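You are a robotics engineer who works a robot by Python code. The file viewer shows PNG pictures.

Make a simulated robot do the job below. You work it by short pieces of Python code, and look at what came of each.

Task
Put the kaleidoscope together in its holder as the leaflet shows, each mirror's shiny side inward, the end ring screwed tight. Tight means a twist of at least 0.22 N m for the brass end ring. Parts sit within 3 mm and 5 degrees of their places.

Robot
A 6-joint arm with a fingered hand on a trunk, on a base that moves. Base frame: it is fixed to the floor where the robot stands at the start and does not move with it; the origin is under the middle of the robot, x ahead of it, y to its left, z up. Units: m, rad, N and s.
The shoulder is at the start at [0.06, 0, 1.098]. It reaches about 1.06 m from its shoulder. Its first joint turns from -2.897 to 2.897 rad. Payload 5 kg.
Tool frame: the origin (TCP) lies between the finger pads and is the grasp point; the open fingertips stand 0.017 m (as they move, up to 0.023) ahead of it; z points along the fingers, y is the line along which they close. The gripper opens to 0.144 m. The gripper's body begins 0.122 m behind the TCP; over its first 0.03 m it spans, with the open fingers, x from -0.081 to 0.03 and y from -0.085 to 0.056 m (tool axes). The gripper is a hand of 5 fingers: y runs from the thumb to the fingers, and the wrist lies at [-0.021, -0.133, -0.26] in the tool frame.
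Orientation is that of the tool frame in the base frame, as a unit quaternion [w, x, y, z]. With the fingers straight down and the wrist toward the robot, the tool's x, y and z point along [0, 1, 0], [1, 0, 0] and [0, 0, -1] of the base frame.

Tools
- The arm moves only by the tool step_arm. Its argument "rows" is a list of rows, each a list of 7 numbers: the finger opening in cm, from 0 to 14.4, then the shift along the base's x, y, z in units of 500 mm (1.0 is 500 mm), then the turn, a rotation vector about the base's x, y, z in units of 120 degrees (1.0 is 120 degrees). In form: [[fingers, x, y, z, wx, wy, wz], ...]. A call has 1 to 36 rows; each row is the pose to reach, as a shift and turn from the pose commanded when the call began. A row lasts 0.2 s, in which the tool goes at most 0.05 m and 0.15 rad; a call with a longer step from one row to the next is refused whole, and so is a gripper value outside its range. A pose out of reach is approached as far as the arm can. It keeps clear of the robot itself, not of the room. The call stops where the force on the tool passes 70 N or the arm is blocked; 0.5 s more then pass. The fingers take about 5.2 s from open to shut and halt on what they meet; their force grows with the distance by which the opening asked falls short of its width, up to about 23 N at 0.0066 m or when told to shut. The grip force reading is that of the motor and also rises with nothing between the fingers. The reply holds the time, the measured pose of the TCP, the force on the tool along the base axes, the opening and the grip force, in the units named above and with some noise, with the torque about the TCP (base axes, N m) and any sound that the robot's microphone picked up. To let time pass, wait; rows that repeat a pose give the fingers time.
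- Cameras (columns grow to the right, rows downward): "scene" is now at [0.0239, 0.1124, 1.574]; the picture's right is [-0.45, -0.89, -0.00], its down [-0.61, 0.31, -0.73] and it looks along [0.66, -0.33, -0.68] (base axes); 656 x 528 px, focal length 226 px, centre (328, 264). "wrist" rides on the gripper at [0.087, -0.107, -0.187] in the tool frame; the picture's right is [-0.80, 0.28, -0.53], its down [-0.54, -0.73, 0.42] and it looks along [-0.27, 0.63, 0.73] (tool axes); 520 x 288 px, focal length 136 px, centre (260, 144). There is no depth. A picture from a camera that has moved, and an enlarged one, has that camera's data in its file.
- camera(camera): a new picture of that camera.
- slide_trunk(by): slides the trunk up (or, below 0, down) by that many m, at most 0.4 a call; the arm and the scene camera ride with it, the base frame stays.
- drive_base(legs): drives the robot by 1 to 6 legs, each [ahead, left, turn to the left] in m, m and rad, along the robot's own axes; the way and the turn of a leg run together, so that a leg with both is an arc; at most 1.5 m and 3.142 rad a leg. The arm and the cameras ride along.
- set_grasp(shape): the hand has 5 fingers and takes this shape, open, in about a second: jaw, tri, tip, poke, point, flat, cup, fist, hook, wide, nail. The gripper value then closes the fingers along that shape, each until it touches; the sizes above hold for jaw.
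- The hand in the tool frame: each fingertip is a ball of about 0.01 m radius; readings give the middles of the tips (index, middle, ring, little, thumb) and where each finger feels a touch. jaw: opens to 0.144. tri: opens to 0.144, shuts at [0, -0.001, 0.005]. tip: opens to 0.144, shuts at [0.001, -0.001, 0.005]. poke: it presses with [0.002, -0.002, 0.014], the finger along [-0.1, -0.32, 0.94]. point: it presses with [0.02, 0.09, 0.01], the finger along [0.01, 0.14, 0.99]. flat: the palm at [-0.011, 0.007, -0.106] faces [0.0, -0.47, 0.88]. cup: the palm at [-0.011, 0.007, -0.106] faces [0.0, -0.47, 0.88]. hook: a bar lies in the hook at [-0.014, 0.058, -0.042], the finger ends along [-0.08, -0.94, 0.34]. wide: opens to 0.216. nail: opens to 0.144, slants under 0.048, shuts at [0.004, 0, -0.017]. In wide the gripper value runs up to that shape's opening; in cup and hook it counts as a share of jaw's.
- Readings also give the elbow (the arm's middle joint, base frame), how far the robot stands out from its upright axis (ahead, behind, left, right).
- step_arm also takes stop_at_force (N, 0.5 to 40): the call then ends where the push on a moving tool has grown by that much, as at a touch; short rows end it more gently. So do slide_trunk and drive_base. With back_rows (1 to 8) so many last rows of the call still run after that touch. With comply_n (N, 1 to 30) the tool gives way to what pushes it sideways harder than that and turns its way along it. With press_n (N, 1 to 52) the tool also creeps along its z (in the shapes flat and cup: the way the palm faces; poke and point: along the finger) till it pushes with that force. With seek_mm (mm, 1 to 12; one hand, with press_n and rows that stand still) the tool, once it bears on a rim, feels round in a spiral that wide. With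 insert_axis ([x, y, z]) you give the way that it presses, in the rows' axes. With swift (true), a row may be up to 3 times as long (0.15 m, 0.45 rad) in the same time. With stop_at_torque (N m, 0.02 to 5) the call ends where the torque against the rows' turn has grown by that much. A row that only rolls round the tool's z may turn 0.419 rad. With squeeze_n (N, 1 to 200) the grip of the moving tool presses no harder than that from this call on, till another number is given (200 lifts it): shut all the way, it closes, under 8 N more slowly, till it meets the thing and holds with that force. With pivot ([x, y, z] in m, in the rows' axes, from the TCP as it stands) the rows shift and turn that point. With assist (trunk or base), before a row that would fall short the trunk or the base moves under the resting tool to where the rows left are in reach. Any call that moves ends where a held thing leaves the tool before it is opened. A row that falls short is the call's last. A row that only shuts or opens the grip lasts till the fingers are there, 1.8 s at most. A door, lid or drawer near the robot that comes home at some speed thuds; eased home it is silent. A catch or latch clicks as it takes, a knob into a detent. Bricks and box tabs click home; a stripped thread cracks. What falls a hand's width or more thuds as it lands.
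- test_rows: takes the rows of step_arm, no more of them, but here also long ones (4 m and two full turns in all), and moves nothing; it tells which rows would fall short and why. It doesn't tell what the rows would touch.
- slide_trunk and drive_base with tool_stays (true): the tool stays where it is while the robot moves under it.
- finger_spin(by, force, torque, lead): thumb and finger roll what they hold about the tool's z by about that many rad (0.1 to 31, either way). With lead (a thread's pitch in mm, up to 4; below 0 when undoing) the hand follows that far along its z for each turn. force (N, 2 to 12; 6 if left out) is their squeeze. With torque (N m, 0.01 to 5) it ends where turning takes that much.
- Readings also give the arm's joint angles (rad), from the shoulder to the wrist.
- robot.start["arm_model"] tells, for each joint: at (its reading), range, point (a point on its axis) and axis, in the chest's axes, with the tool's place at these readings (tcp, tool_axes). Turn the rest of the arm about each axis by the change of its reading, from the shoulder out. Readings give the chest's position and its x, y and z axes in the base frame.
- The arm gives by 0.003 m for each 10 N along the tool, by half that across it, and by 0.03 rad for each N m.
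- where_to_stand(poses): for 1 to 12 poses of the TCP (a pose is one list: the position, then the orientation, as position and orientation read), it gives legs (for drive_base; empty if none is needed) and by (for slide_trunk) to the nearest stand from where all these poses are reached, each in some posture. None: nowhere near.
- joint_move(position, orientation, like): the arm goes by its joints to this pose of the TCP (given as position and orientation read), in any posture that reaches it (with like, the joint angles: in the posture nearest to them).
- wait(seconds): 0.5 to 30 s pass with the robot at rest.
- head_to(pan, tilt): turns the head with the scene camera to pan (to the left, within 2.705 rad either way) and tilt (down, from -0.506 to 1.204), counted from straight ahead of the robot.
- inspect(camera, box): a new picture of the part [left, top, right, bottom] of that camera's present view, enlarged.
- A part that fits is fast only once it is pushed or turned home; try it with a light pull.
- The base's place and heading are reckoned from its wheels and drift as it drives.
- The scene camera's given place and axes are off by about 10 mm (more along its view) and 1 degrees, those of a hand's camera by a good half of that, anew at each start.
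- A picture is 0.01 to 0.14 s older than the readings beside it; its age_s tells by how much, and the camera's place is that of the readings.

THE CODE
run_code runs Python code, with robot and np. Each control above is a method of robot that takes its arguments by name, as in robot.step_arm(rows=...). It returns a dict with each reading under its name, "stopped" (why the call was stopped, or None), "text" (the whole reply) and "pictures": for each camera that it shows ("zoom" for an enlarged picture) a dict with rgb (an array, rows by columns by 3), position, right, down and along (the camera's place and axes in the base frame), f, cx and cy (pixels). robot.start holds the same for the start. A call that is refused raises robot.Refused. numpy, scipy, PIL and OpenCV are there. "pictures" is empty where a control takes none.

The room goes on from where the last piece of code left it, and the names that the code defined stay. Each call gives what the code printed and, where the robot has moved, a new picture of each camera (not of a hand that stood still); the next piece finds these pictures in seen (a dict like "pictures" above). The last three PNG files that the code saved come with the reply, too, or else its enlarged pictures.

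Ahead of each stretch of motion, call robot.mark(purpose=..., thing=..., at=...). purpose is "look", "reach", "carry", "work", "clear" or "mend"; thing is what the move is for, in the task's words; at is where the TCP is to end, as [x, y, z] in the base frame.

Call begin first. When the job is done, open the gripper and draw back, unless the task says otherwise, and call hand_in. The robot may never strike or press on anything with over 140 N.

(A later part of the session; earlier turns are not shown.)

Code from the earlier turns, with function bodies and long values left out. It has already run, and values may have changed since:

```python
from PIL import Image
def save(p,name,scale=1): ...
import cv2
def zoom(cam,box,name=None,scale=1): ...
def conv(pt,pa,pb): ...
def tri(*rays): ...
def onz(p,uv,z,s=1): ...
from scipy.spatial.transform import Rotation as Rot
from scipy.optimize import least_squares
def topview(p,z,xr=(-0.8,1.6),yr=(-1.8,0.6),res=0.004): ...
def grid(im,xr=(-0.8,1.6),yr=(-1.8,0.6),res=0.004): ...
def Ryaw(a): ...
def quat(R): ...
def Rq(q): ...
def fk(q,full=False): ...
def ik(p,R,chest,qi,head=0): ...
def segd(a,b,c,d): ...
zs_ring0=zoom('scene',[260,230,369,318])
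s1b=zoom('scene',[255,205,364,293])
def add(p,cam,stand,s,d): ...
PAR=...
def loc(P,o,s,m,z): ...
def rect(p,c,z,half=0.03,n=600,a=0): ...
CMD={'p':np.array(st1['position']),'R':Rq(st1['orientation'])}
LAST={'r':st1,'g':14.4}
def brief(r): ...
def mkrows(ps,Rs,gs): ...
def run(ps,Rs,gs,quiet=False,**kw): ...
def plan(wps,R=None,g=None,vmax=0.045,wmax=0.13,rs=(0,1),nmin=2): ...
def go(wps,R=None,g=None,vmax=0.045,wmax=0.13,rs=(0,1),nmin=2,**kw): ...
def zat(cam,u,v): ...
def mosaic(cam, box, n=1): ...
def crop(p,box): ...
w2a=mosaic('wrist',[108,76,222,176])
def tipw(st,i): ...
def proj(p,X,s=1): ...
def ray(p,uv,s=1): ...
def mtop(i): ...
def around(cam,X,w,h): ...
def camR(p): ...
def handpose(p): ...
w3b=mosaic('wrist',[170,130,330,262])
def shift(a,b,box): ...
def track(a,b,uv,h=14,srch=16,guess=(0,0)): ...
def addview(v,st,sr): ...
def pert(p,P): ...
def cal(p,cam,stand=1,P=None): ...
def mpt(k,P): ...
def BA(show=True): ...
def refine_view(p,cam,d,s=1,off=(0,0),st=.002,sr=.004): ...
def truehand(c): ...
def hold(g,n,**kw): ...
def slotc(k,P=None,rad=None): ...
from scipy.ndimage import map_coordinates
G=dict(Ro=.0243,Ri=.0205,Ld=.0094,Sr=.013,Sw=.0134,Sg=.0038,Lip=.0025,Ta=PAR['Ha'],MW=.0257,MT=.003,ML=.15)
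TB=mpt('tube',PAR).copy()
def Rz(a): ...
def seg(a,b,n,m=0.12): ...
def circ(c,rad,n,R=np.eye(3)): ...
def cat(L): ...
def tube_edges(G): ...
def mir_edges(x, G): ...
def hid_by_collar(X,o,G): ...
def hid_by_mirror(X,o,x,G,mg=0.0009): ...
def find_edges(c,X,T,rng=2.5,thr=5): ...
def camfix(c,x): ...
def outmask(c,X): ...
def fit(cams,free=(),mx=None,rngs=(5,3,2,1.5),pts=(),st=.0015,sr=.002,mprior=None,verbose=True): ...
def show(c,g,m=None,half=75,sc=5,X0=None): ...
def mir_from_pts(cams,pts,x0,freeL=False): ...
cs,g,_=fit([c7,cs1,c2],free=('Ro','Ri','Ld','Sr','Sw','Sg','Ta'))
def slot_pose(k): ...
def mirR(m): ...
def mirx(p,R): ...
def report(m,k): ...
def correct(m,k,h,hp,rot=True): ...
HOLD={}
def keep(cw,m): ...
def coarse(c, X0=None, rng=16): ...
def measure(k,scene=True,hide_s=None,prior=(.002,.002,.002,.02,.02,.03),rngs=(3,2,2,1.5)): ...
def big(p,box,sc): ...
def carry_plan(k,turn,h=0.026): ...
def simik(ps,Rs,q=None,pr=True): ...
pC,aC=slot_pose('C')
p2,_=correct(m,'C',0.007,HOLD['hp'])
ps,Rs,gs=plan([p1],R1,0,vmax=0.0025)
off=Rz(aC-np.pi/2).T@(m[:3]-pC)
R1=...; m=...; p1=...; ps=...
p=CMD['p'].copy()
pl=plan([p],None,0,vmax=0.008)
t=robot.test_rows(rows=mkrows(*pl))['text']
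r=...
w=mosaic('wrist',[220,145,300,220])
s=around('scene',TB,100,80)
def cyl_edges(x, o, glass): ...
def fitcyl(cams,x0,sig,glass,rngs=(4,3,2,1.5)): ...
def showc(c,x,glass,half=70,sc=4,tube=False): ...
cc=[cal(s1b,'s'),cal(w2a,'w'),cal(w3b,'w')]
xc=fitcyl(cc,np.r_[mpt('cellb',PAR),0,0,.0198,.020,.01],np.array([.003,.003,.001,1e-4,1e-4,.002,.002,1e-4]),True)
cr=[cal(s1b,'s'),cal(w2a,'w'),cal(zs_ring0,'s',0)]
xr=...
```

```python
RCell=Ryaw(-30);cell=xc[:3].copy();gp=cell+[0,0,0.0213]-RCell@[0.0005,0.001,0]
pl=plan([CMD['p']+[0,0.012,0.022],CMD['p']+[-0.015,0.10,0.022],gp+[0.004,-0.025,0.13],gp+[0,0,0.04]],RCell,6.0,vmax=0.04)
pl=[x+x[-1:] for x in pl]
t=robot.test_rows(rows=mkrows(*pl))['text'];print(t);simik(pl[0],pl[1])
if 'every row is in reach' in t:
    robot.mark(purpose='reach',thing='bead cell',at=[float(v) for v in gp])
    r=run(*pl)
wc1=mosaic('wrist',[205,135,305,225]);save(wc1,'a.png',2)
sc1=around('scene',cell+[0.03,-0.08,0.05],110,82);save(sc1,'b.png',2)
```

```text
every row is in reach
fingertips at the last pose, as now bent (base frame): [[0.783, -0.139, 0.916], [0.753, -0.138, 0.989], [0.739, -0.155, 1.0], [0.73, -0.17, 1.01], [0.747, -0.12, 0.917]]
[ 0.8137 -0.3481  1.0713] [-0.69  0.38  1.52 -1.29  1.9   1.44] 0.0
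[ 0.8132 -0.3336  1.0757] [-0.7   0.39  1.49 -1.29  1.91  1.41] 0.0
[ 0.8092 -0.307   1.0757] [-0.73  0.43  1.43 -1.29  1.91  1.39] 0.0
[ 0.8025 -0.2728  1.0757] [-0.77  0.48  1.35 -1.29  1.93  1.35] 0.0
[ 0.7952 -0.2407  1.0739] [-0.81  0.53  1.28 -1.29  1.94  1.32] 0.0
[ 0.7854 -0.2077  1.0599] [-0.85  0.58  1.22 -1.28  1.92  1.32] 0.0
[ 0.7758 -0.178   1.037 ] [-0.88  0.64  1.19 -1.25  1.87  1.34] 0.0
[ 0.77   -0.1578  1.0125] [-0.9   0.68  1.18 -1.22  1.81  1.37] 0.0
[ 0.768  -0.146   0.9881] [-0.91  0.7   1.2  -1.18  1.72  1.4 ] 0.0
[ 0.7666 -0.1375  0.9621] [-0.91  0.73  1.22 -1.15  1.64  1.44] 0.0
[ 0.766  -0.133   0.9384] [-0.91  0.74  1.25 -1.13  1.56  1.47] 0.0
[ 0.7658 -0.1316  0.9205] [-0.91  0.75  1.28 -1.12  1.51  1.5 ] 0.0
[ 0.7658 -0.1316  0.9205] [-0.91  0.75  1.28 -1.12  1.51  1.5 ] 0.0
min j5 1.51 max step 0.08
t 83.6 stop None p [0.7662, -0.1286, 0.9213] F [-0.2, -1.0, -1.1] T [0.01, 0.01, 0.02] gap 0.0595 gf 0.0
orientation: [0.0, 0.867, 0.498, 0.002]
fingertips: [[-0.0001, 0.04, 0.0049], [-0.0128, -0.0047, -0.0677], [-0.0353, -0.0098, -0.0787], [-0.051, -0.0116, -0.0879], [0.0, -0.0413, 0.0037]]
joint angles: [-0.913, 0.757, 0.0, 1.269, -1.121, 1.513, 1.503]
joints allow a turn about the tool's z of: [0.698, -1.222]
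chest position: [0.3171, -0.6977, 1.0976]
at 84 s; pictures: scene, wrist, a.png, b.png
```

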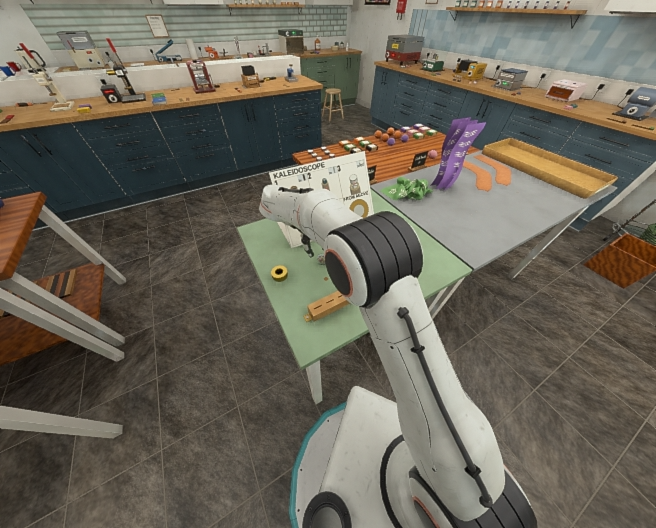

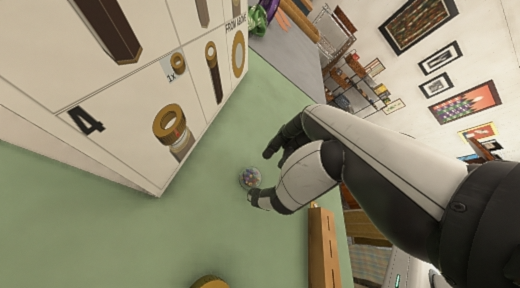

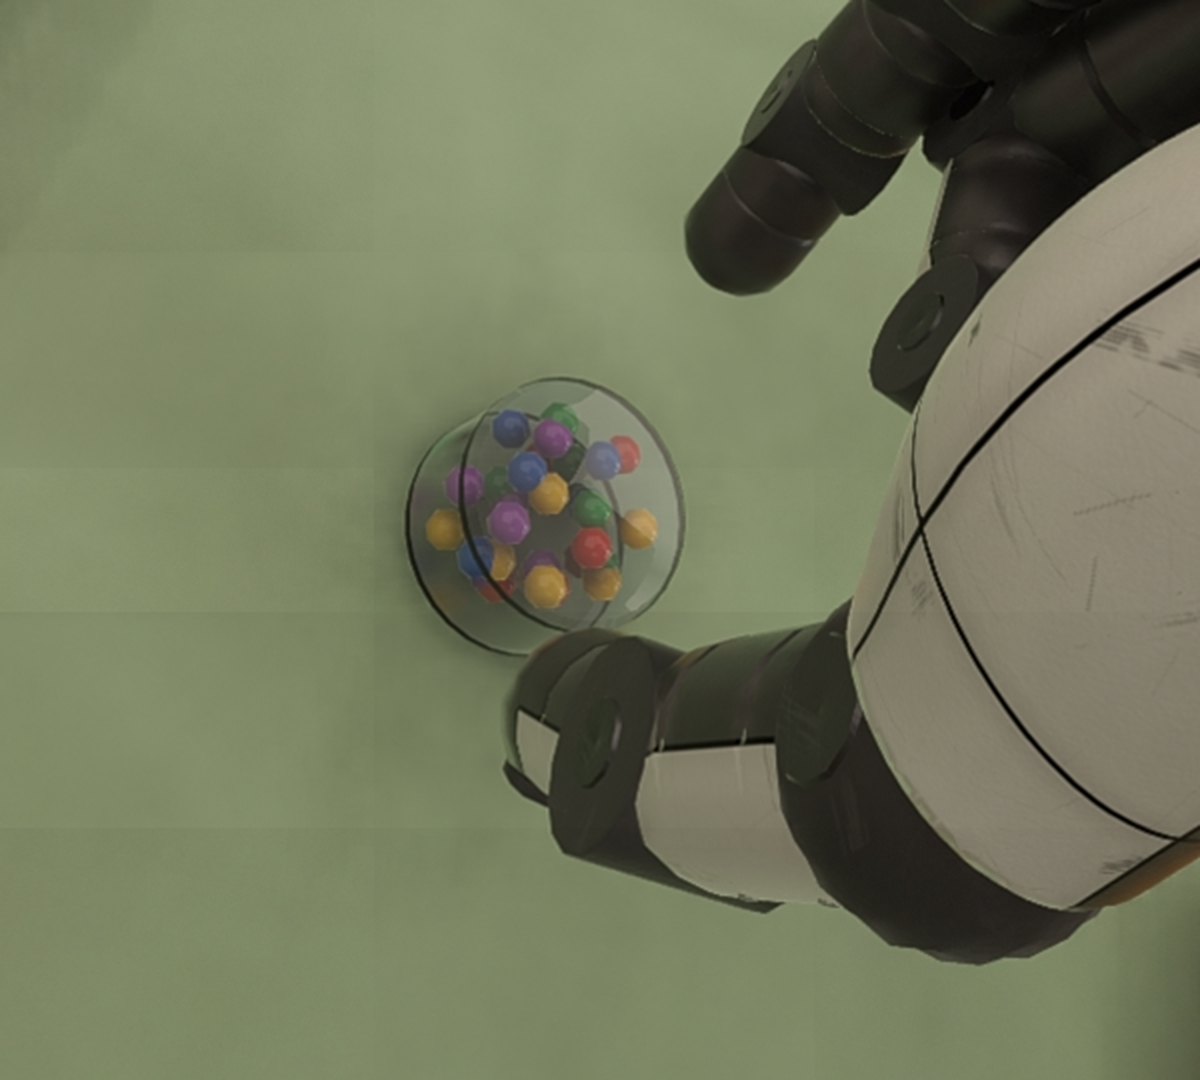

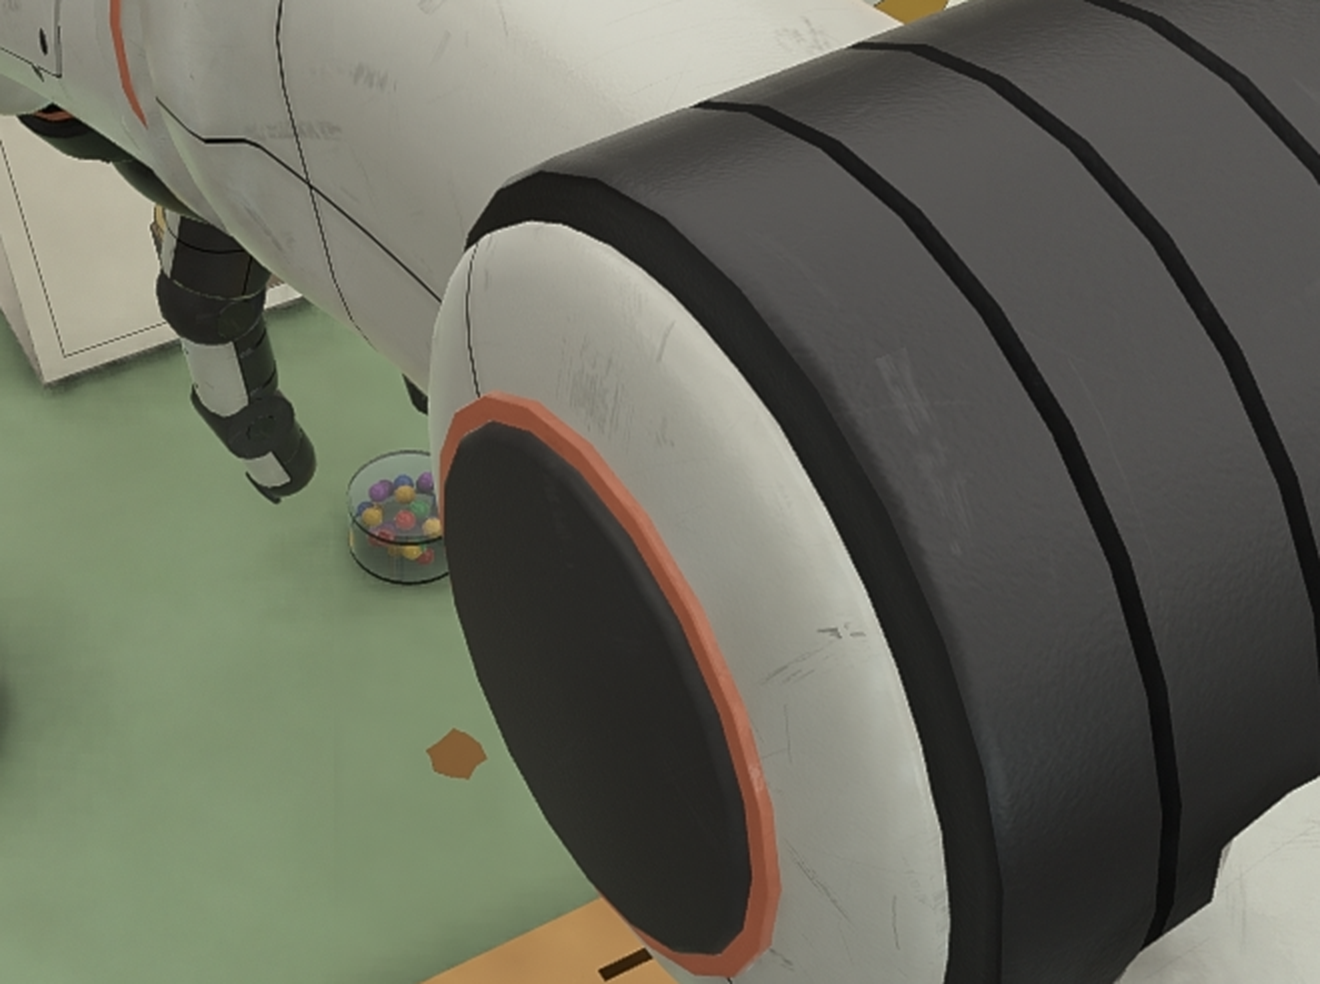

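```python
def find_dark(c,X,T,rng=2.5,thr=4):
    uv=proj(c,X);d=proj(c,X+1e-4*T)-uv;d/=np.linalg.norm(d,axis=1,keepdims=True);n=np.stack([-d[:,1],d[:,0]],1)
    s=np.arange(-rng-2,rng+2.01,0.25);prof=0;gr=c['rgb'].astype(float).mean(2)
    for k in(-1.5,-.75,0,.75,1.5):
        Q=uv[:,None]+n[:,None]*s[None,:,None]+d[:,None]*k-0.5;prof=prof+map_coordinates(gr,[Q[...,1],Q[...,0]],order=1,mode='nearest')/5
    g=(prof[:,14:]+prof[:,:-14])/2-prof[:,7:-7];g2=np.minimum(prof[:,14:],prof[:,:-14])-prof[:,7:-7];ss=s[7:-7]
    i=(g*(g2>1.5)*np.exp(-.5*(ss/(0.8*rng))**2)).argmax(1);j=np.arange(len(X))
    return uv+n*ss[i][:,None],n,g2[j,i]>thr,np.clip(g2[j,i]/15,0.3,1)
def fitcyl(cams,x0,sig,glass,rngs=(6,4,2,1.5)):
    x=np.array(x0,float);fe=find_dark if glass else find_edges
    for rng in rngs:
        M=[]
        for c in cams:
            X,T,vis=cyl_edges(x,c['position'],glass);q,n,ok,w=fe(c,X,T,rng);M.append((q,n,ok&vis&outmask(c,X),w))
        f=lambda x:np.concatenate([(((proj(c,cyl_edges(x,c['position'],glass)[0])-q)*n).sum(1)*w)[ok]/.4 for c,(q,n,ok,w) in zip(cams,M)]+[(x-x0)/sig])
        s=least_squares(f,x,x_scale=.001,loss='soft_l1');x=s.x
    print('cyl',x,'n',len(s.fun),'med',np.median(abs(s.fun)).round(2),'sd',(np.sqrt(np.diag(np.linalg.pinv(s.jac.T@s.jac)))*1e3).round(2));return x
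xc=fitcyl(cc,xc,np.array([.003,.003,.001,1e-4,1e-4,.002,.002,1e-4]),True)
c=cal(wc1,'w');x0=xc.copy();x0[:2]=onz(c,(573,504),xc[2]+xc[6],2)[:2]
x=fitcyl([c],x0,np.array([.003,.003,.0005,1e-4,1e-4,.001,.001,1e-4]),True)
hp,hR=truehand(c);print('cell top in tool',hR.T@(x[:3]+[0,0,x[6]+.0005]-hp),'hand-cmd',hp-CMD['p'])
o,d=ray(c,(744,236),2);o=hR.T@(o-hp);d=hR.T@d;print('index',o+d*(0.0052-o[2])/d[2])
Image.fromarray(showc(c,x,True,90,5)).save('a.png')
```

```text
cyl [ 0.7671 -0.1315  0.8608 -0.      0.      0.0204  0.0196  0.01  ] n 316 med 0.19 sd [0.08 0.1  0.16 0.1  0.1  0.02 0.08 0.1 ]
cyl [ 0.7684 -0.1344  0.8608 -0.      0.      0.0205  0.0196  0.01  ] n 99 med 0.02 sd [0.11 0.29 0.5  0.1  0.1  0.05 0.09 0.1 ]
cell top in tool [-0.0018  0.0026  0.039 ] hand-cmd [ 0.001   0.0001 -0.0005]
index [0.0009 0.0402 0.0052]
at 84 s; pictures: a.png
```

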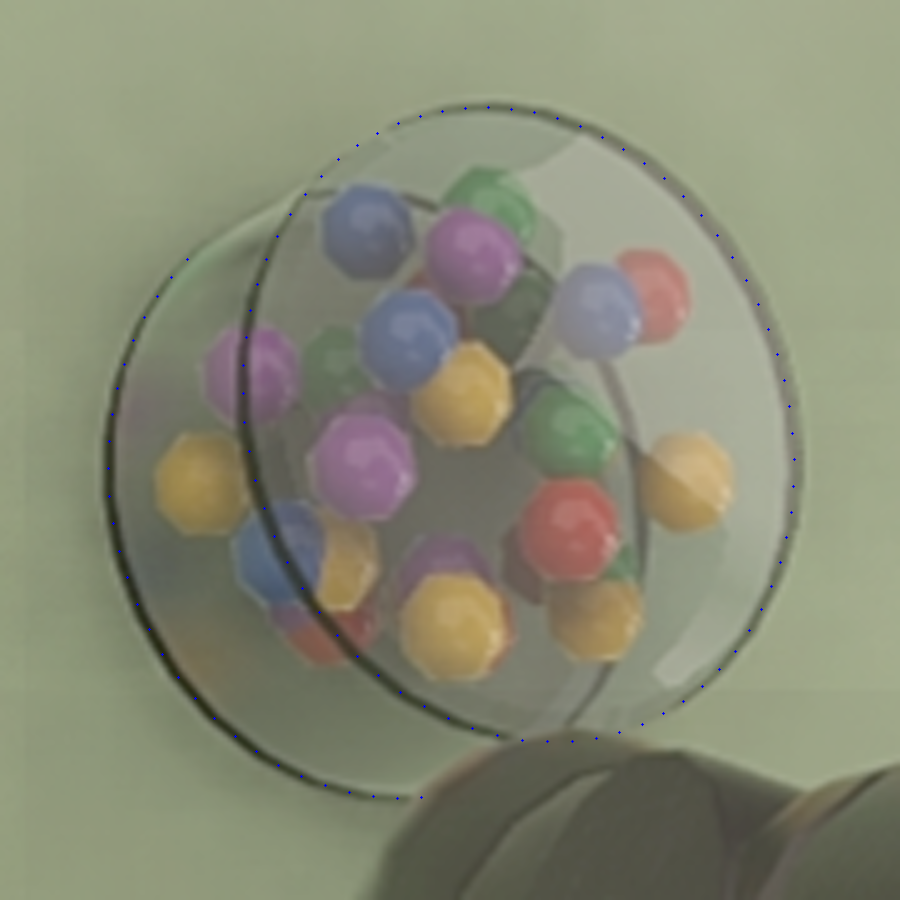

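```python
gp=CMD['p']+RCell@[-0.0023,0.0026,0.0398]
ps,Rs,gs=plan([gp],RCell,5.2,vmax=0.011)
r=run(ps+ps[-1:],Rs+Rs[-1:],gs+gs[-1:])
def cell_in_tool(z=None):
    w=mosaic('wrist',[220,135,300,215]);c=cal(w,'w');x0=x.copy()
    xx=fitcyl([c],x0,np.array([.003,.003,.0005,1e-4,1e-4,.001,.001,1e-4]),True,(8,6,4,2,1.5));hp,hR=truehand(c);t=hR.T@(xx[:3]+[0,0,xx[6]+.0005]-hp);print('cell top in tool',t)
    Image.fromarray(showc(c,xx,True,150,3)).save('a.png');return t
t=cell_in_tool()
```

```text
t 85.1 stop None p [0.767, -0.1348, 0.8804] F [0.0, -0.3, 0.6] T [0.01, -0.01, 0.02] gap 0.0539 gf 0.0
orientation: [0.0, 0.867, 0.498, 0.002]
fingertips: [[0.0005, 0.0362, 0.0049], [-0.0117, -0.0053, -0.0667], [-0.0353, -0.0098, -0.0787], [-0.0521, -0.012, -0.0882], [0.0, -0.037, 0.0034]]
joint angles: [-0.909, 0.798, 0.0, 1.307, -1.108, 1.435, 1.581]
joints allow a turn about the tool's z of: [0.873, -1.222]
chest position: [0.3172, -0.6977, 1.0976]
cyl [ 0.7676 -0.1339  0.8608 -0.      0.      0.0205  0.0196  0.01  ] n 89 med 0.07 sd [0.13 0.33 0.5  0.1  0.1  0.06 0.09 0.1 ]
cell top in tool [ 0.0011  0.     -0.0003]
at 85 s; pictures: scene, wrist, a.png
```

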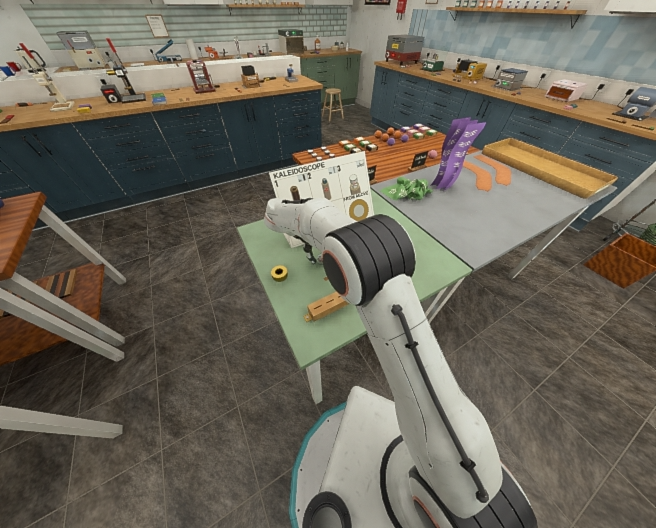

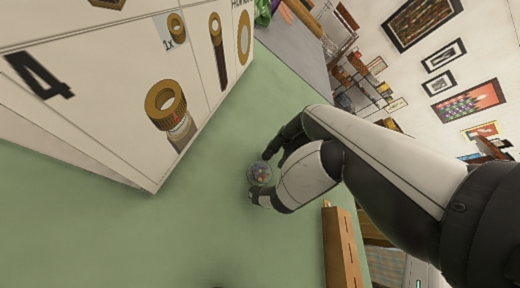

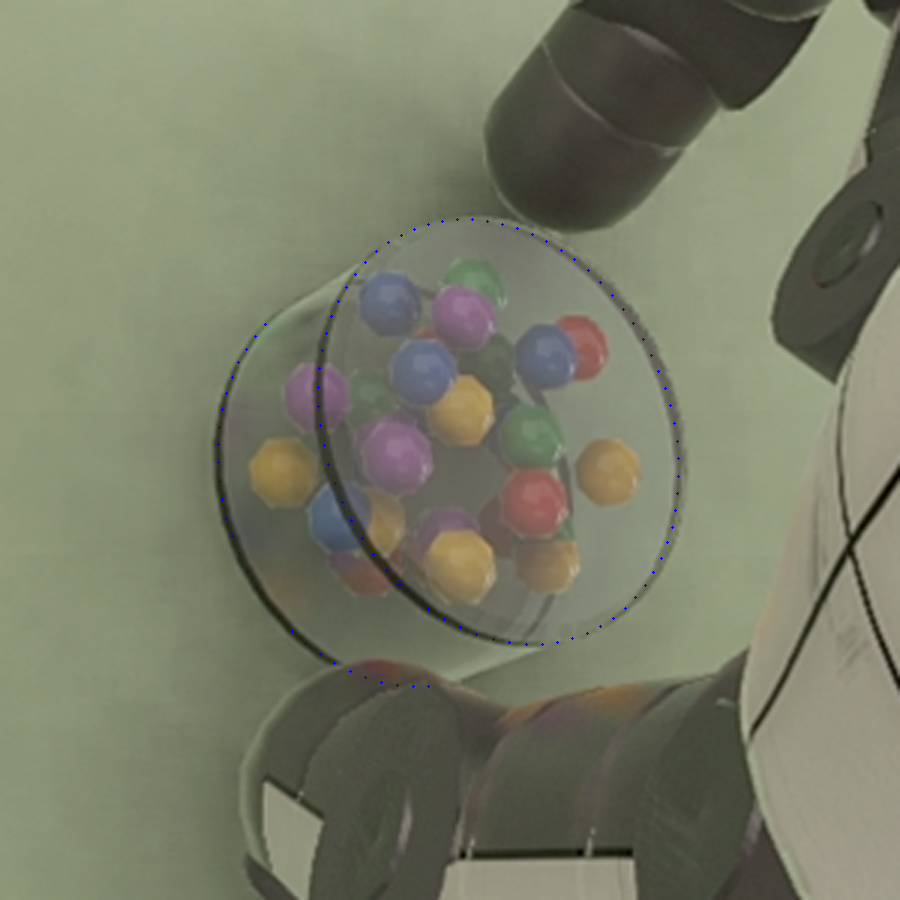

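```python
p=CMD['p']+[0,0,-0.001]
r=run([p,p,p],[RCell]*3,[0,0,0],squeeze_n=8)
t=cell_in_tool()
```

```text
t 86.2 stop None p [0.7667, -0.1333, 0.8803] F [0.6, -0.7, 0.9] T [0.03, -0.02, 0.03] gap 0.0375 gf 6.3
orientation: [0.0, 0.867, 0.498, 0.002]
mean force: [-0.09, -0.35, -0.12]
fingertips: [[-0.0004, 0.0272, 0.0063], [-0.0117, -0.0053, -0.0667], [-0.0353, -0.0098, -0.0787], [-0.0521, -0.012, -0.0882], [0.0004, -0.0319, 0.004]]
touch: [[0.0001, 0.0191, 0.0067], -, -, -, [0.0003, -0.0201, 0.0048]]
joint angles: [-0.909, 0.799, 0.0, 1.306, -1.108, 1.435, 1.583]
joints allow a turn about the tool's z of: [0.873, -1.222]
chest position: [0.3172, -0.6977, 1.0976]
cyl [ 0.77   -0.1334  0.8608 -0.      0.      0.0204  0.0196  0.01  ] n 81 med 0.02 sd [0.13 0.33 0.5  0.1  0.1  0.06 0.09 0.1 ]
cell top in tool [ 0.0015  0.0014 -0.0017]
at 86 s; pictures: scene, wrist, a.png
```

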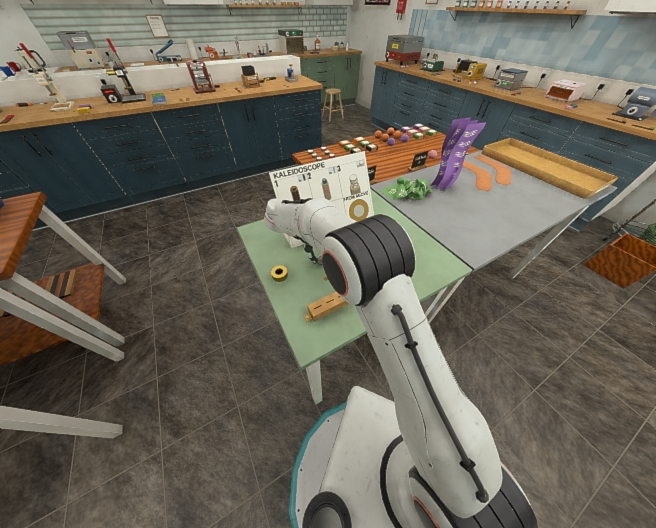

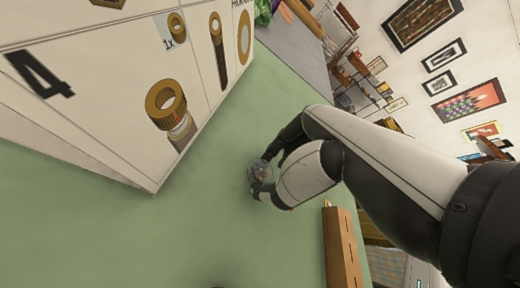

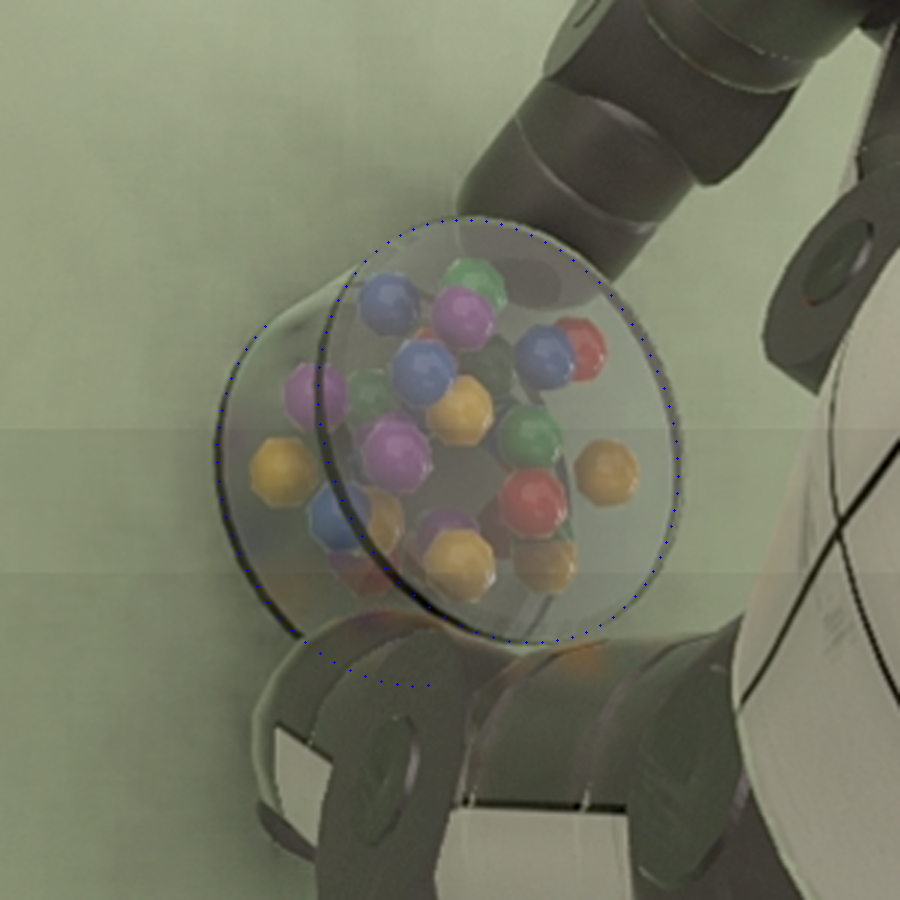

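```python
RT=Ryaw(-50);inh=np.array([0.0012,0.0005,0.0195])
tg=TB+[0,0,0.009]-RT@inh-[-0.0007,0.0035,0];g0=CMD['p'].copy()
ps,Rs,gs=plan([g0+[0,-0.002,0.04],g0+[0.006,-0.05,0.16],tg+[-0.012,0.07,0.028],tg+[0,0,0.012]],RT,0,vmax=0.03,rs=(0.15,0.9))
ps=[g0+[0,0,0.004]]+ps+[tg+[0,0,d] for d in(0.007,0.003,0,0,0)];Rs=[RCell]+Rs+[RT]*5;gs=[0]*len(ps)
t=robot.test_rows(rows=mkrows(ps,Rs,gs))['text'];print(t)
if 'every row is in reach' in t:
    robot.mark(purpose='carry',thing='bead cell',at=[float(tg[0]),float(tg[1]),1.045])
    r=run(ps,Rs,gs)
wc2=mosaic('wrist',[220,140,300,220]);save(wc2,'a.png',2.5)
sc2=around('scene',TB+[0,0,0.01],80,70);save(sc2,'b.png',2.5)
```

```text
every row is in reach
fingertips at the last pose, as now bent (base frame): [[0.824, -0.367, 1.056], [0.793, -0.349, 1.129], [0.772, -0.36, 1.141], [0.758, -0.37, 1.15], [0.785, -0.321, 1.058]]
t 90.7 stop None p [0.8051, -0.3457, 1.0624] F [0.0, 0.0, 0.3] T [0.03, -0.02, 0.02] gap 0.035 gf 8.1
orientation: [0.0, 0.941, 0.339, -0.002]
mean force: [0.11, 0.17, -0.63]
fingertips: [[0.0001, 0.0271, 0.0053], [-0.0139, -0.0038, -0.0825], [-0.0343, -0.0065, -0.0929], [-0.052, -0.0085, -0.1007], [0.0, -0.0291, 0.0034]]
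touch: [[0.0003, 0.0189, 0.0062], -, -, -, [0.0003, -0.0203, 0.0035]]
joint angles: [-0.668, 0.295, 0.0, 1.62, -1.155, 1.712, 1.424]
joints allow a turn about the tool's z of: [1.222, -1.396]
chest position: [0.3168, -0.6974, 1.0984]
at 91 s; pictures: scene, wrist, a.png, b.png
```

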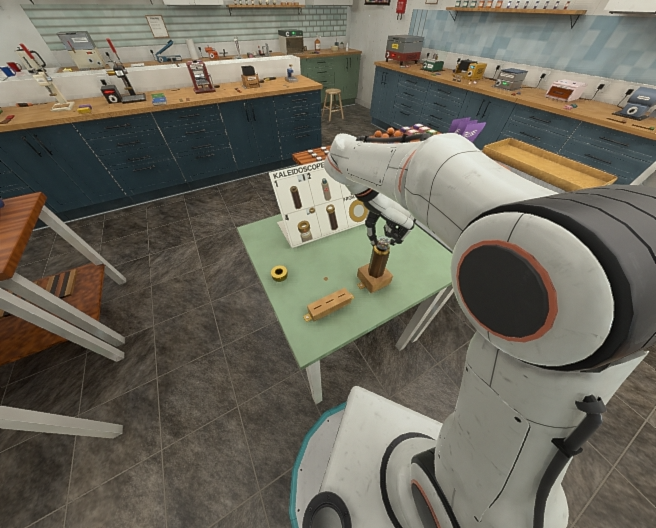

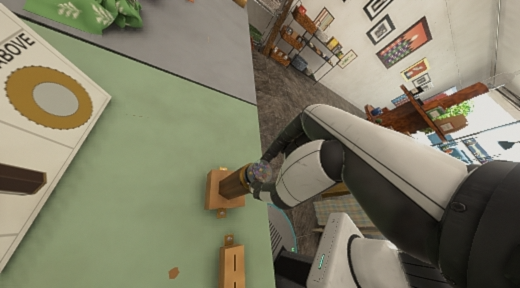

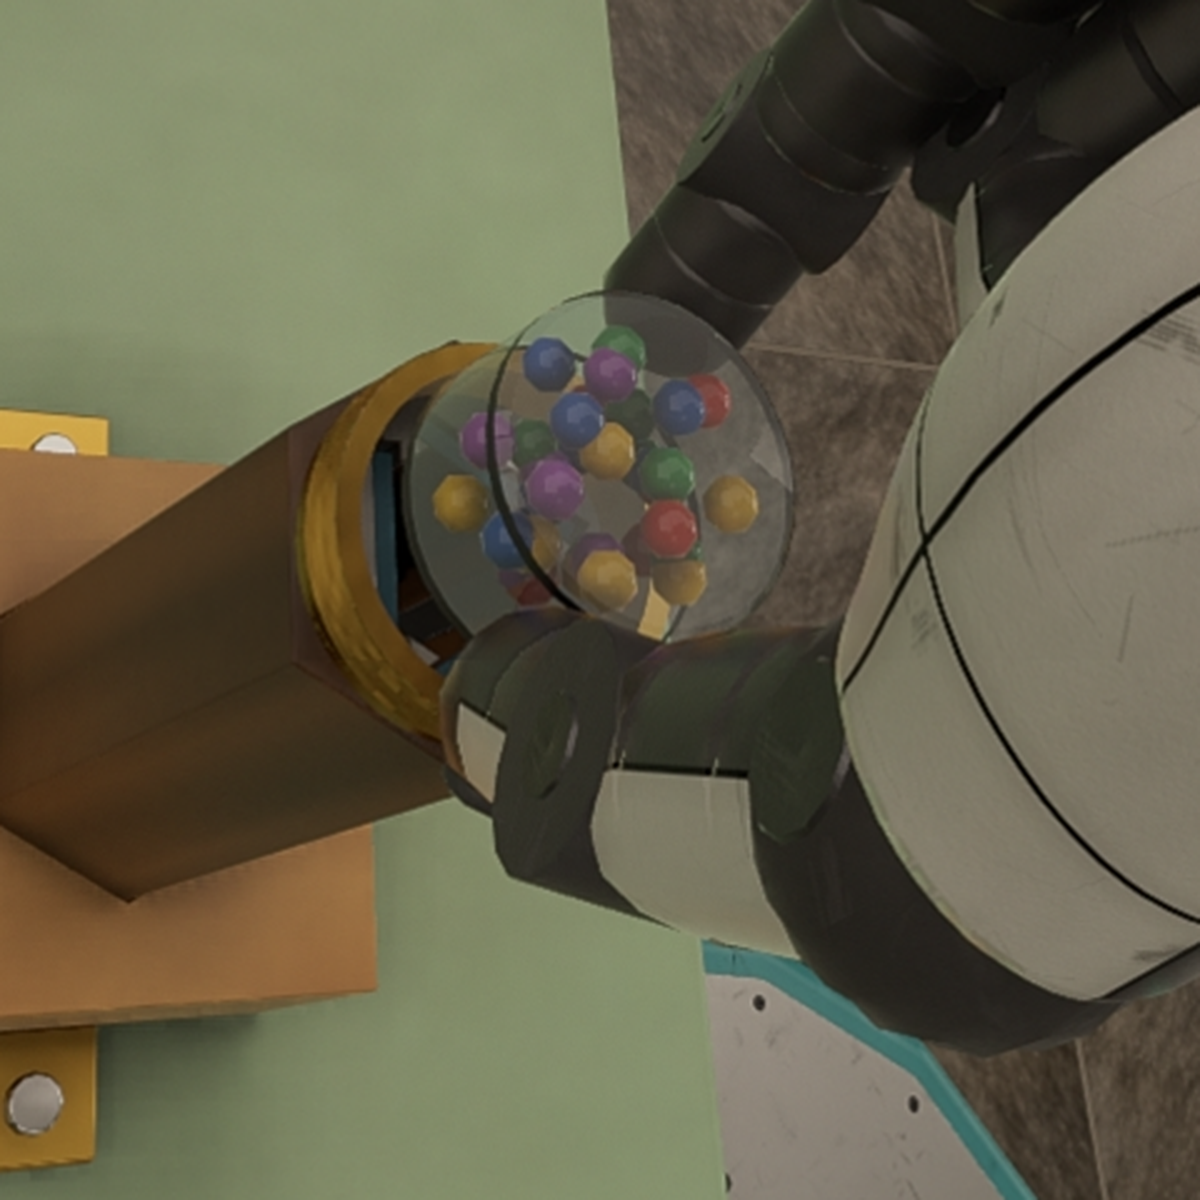

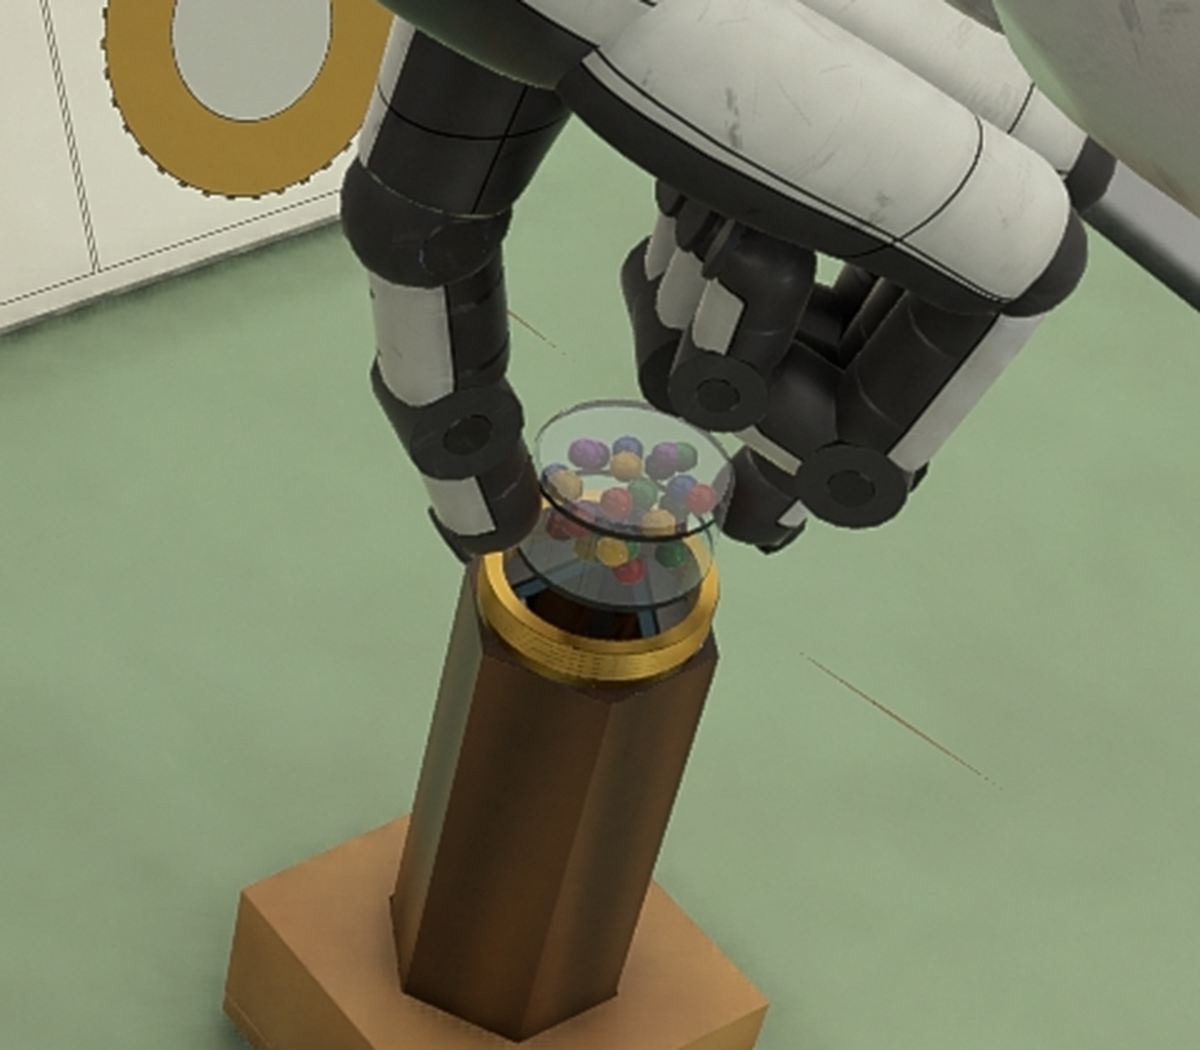

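```python
HW_thumb=np.array([(430,690),(480,610),(580,595),(680,630),(850,600),(850,900),(450,850)])/2.5
def hull(c,x,mg=0.0015):
    R=Rot.from_rotvec([x[3],x[4],0]).as_matrix()
    P=np.vstack([circ(x[:3]-R[:,2]*0.001,x[5]+mg,36,R)[0],circ(x[:3]+R[:,2]*x[6],x[5]+mg,36,R)[0]]);return cv2.convexHull(np.float32(proj(c,P)))[:,0]
def fingerhide(c,hp,hR,tips,which=(0,4)):
    out=[]
    for i in which:
        t=np.array(tips[i]);P=[]
        for d in(0,0.03):
            ctr=hp+hR@(t+[0,np.sign(t[1])*d*0.35,-d]);u=proj(c,ctr);rad=0.0135*c['f']/((ctr-c['position'])@c['along'])
            P+=[u+rad*np.array([np.cos(a),np.sin(a)]) for a in np.arange(16)*np.pi/8]
        out.append(cv2.convexHull(np.float32(P))[:,0])
    return out
CY={}
def measure_cyl(glass,w=None,s=None,rngs=(6,4,3,2,1.5)):
    w=w or mosaic('wrist',[220,140,300,220]);s=s or around('scene',TB+[0,0,0.01],80,70)
    cw=cal(w,'w');cw['position']=cw['position']+CY['fix'];cs=cal(s,'s');cs.update(st=.0007,sr=.001)
    for it in range(2):
        hp,hR=truehand(cw)
        if it==0: x0=np.r_[mirx(hp+hR@CY['p'],hR@CY['R'])[:5],CY['dims']];x=x0
        fh=fingerhide(cs,hp,hR,LAST['r']['fingertips'])
        cw['hide']=[hull(cw,x),CY['thumb']];cs['hide']=[hull(cs,x)]+fh
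        (cw,cs),_,_=fit([cw,cs],rngs=(5,3,2) if it==0 else (2,1.5),verbose=it==0)
        hp,hR=truehand(cw)
        if it==0: x=np.r_[mirx(hp+hR@CY['p'],hR@CY['R'])[:5],CY['dims']]
        cw['hide']=[CY['thumb']];cs['hide']=CY.get('hs',[])
        x=fitcyl([cw,cs],x,np.array([.003,.003,.003,.05,.05,.0003,.0003,.0003]),glass,rngs if it==0 else (2,1.5))
    R=Rot.from_rotvec([x[3],x[4],0]).as_matrix();CY.update(p=hR.T@(x[:3]-hp),R=hR.T@R,hp=hp,x=x,fix=0.5*CY['fix']+0.5*(hp-truehand(cal(w,'w'))[0]),cams=(cw,cs))
    print('offset mm',((x[:3]-TB)*1e3).round(2),'tilt deg',np.degrees(x[3:5]).round(2),'in hand',CY['p'],'hand-cmd',((hp-CMD['p'])*1e3).round(1))
    Image.fromarray(np.hstack([showc(cw,x,glass,125,3,True),showc(cs,x,glass,75,5,True)])).save('a.png');return x
CY.update(p=np.array([0.0015,0.0014,0.0185]),R=RT.T,dims=[0.0204,0.0196,0.01],fix=np.array([0,0.0012,0.0015]),thumb=HW_thumb)
x=measure_cyl(True,wc2,sc2)
```

```text
n 118 med 0.66 
camfix [[1.0, -12.0, -21.3, -0.1, 1.1, 0.3], [0.2, 0.6, -0.5, 0.0, 0.6, 0.5]]
cyl [ 0.8089 -0.3553  1.025  -0.0183  0.0413  0.02    0.0222  0.01  ] n 70 med 0.56 sd [0.14 0.2  0.28 7.68 7.02 0.05 0.28 0.3 ]
cyl [ 0.8093 -0.355   1.0248 -0.0298  0.0282  0.0196  0.0221  0.01  ] n 64 med 0.33 sd [0.14 0.17 0.22 6.58 6.72 0.05 0.21 0.3 ]
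offset mm [  2.42 -11.92  -8.37] tilt deg [-1.71  1.61] in hand [ 0.0042 -0.0029  0.0134] hand-cmd [  1.6 -12.9 -23.5]
at 91 s; pictures: a.png
```

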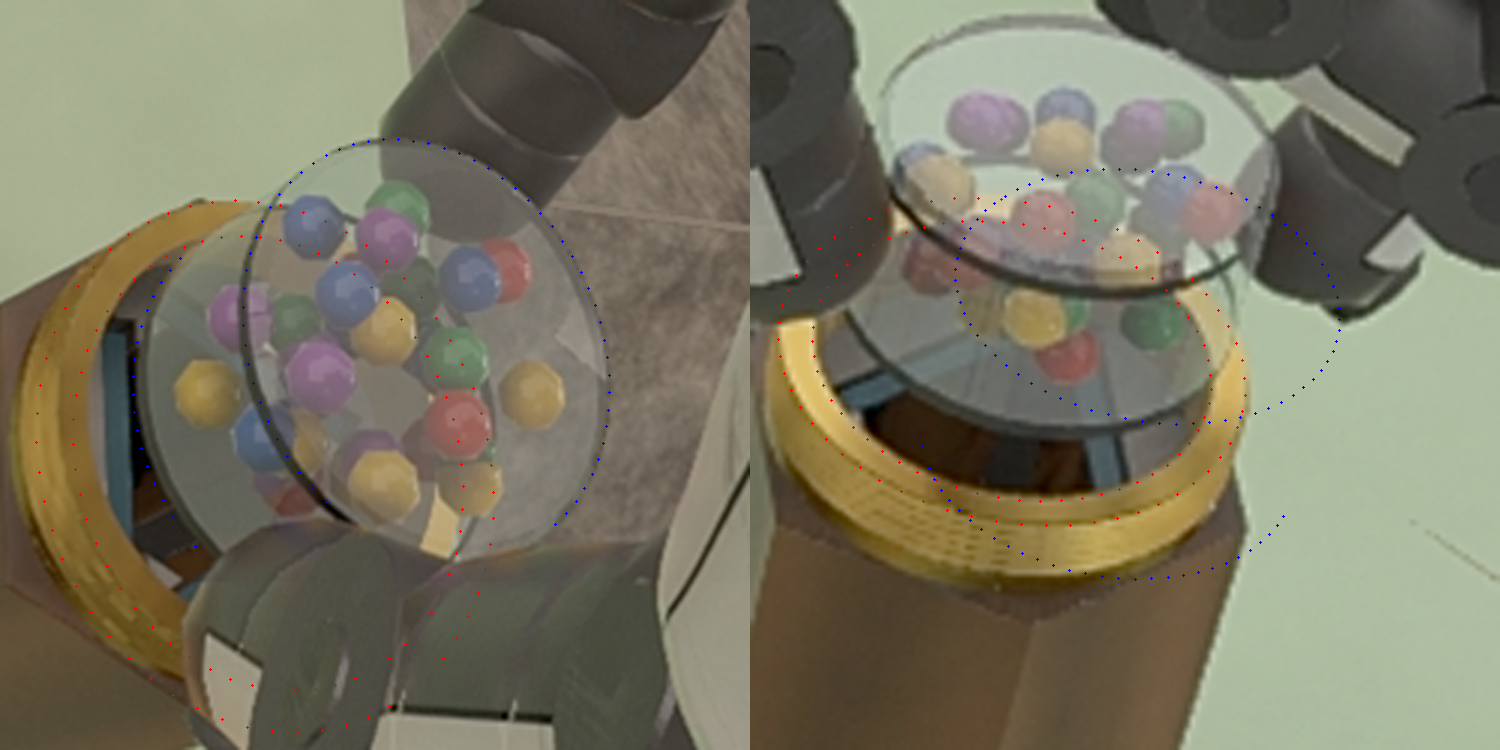

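```python
HX=dict(R=0.0283,dx=0.,dy=0.)
def anchor_edges(o,H):
    L=[circ(TB,G['Ro'],72),circ(TB,G['Ri'],72)];ctr=TB+[H['dx'],H['dy'],0]
    V=[ctr+H['R']*np.array([np.cos(G['Ta']+i*np.pi/3),np.sin(G['Ta']+i*np.pi/3),0]) for i in range(6)]
    d=(ctr-o)[:2];ang=[np.arctan2(d[0]*(v-o)[1]-d[1]*(v-o)[0],d@(v-o)[:2]) for v in V]
    for i in(np.argmin(ang),np.argmax(ang)): L.append(seg(V[i]-[0,0,.015],V[i]-[0,0,.12],24,0.02))
    X,T=cat(L);ok=np.ones(len(X),bool);n=(X[:72]-TB)[:,:2]/G['Ro'];ok[:72]=n@(-d/np.linalg.norm(d))<0.1
    return X,T,ok
def anchor(c,rngs=(6,4,2.5,1.5),st=.0015,sr=.002):
    x=np.zeros(6)
    for rng in rngs:
        cc_=camfix(c,x);X,T,vis=anchor_edges(cc_['position'],HX);q,n,ok,w=find_edges(cc_,X,T,rng,12);ok&=vis&outmask(cc_,X)
        f=lambda x:np.r_[(((proj(camfix(c,x),X)-q)*n).sum(1)*w)[ok]/.4,np.tile(np.r_[x[:3]/c.get('st',st),x[3:]/c.get('sr',sr)]/3,16)]
        s=least_squares(f,x,x_scale=.001,loss='soft_l1');x=s.x
    print('anchor',(x*1e3).round(1),'n',ok.sum(),'med',np.median(abs(s.fun[:ok.sum()])).round(2));return camfix(c,x)
good=[dict(c,hide=[]) for c in list(HOLD['cs'])+list(cs)]
h=np.array([HX['R'],0,0])
for rng in(4,2,1.5):
    M=[]
    for c in good:
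        X,T,vis=anchor_edges(c['position'],dict(zip(HX,h)));q,n,ok,w=find_edges(c,X,T,rng,12);ok[:144]=False;M.append((q,n,ok,w))
    s=least_squares(lambda h:np.concatenate([(((proj(c,anchor_edges(c['position'],dict(zip(HX,h)))[0])-q)*n).sum(1)*w)[ok]/.4 for c,(q,n,ok,w) in zip(good,M)]),h,x_scale=.001,loss='soft_l1');h=s.x
print(h,np.median(abs(s.fun)));HX.update(zip(HX,h))
def measure_cyl(glass,w=None,s=None,rngs=(6,4,3,2,1.5)):
    w=w or mosaic('wrist',[210,135,300,225]);s=s or around('scene',TB+[0,0,0.01],80,70)
    cw=cal(w,'w');cw['position']=cw['position']+CY['fix'];cs=cal(s,'s');cs.update(st=.0007,sr=.001)
    for it in range(2):
        hp,hR=truehand(cw)
        if it==0: x=np.r_[mirx(hp+hR@CY['p'],hR@CY['R'])[:5],CY['dims']]
        fh=fingerhide(cs,hp,hR,LAST['r']['fingertips'])
        cw['hide']=[hull(cw,x),CY['thumb']+[w['cx']-240,w['cy']-24]];cs['hide']=[hull(cs,x)]+fh
        cw,cs=[anchor(c,(6,4,2.5,1.5) if it==0 else (2,1.5)) for c in(cw,cs)]
        hp,hR=truehand(cw)
        if it==0: x=np.r_[mirx(hp+hR@CY['p'],hR@CY['R'])[:5],CY['dims']]
        cw['hide']=cw['hide'][1:];cs['hide']=CY.get('hs',[])
        x=fitcyl([cw,cs],x,np.array([.003,.003,.003,.05,.05,.0001,.0001,.0001]),glass,rngs if it==0 else (2,1.5))
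    R=Rot.from_rotvec([x[3],x[4],0]).as_matrix();CY.update(p=hR.T@(x[:3]-hp),R=hR.T@R,hp=hp,x=x,fix=0.5*CY['fix']+0.5*(hp-truehand(cal(w,'w'))[0]),cams=(cw,cs))
    print('offset mm',((x[:3]-TB)*1e3).round(2),'tilt deg',np.degrees(x[3:5]).round(2),'in hand',CY['p'],'hand-cmd',((hp-CMD['p'])*1e3).round(1))
    Image.fromarray(np.hstack([showc(cw,x,glass,125,3,True),showc(cs,x,glass,75,5,True)])).save('a.png');return x
CY.update(p=np.array([0.0015,0.0014,0.0185]),R=RT.T,dims=[0.0204,0.0196,0.01],fix=np.array([0,0.0012,0.0015]),thumb=HW_thumb)
x=measure_cyl(True,wc2,sc2)
```

```text
[ 0.0287  0.     -0.    ] 0.30813295144703506
anchor [-1.6  1.4  4.   0.2 -0.1 -0.3] n 60 med 0.33
anchor [-0.3  0.3 -0.3  0.1  0.5  0.4] n 88 med 0.2
cyl [ 0.8081 -0.3476  1.0462 -0.0821 -0.0791  0.0212  0.0195  0.01  ] n 85 med 0.85 sd [0.15 0.15 0.14 6.34 6.29 0.04 0.13 0.1 ]
anchor [-0.1  0.2  0.2 -0.3 -0.   0.4] n 61 med 0.32
anchor [ 0.   0.  -0.  -0.1 -0.   0. ] n 84 med 0.2
cyl [ 0.8082 -0.3477  1.0462 -0.0915 -0.0833  0.0212  0.0195  0.01  ] n 83 med 0.6 sd [0.13 0.14 0.12 5.94 5.82 0.04 0.1  0.1 ]
offset mm [ 1.35 -4.66 13.06] tilt deg [-5.24 -4.77] in hand [-0.0003  0.0049  0.022 ] hand-cmd [-0.9  3.3  6.6]
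at 91 s; pictures: a.png
```

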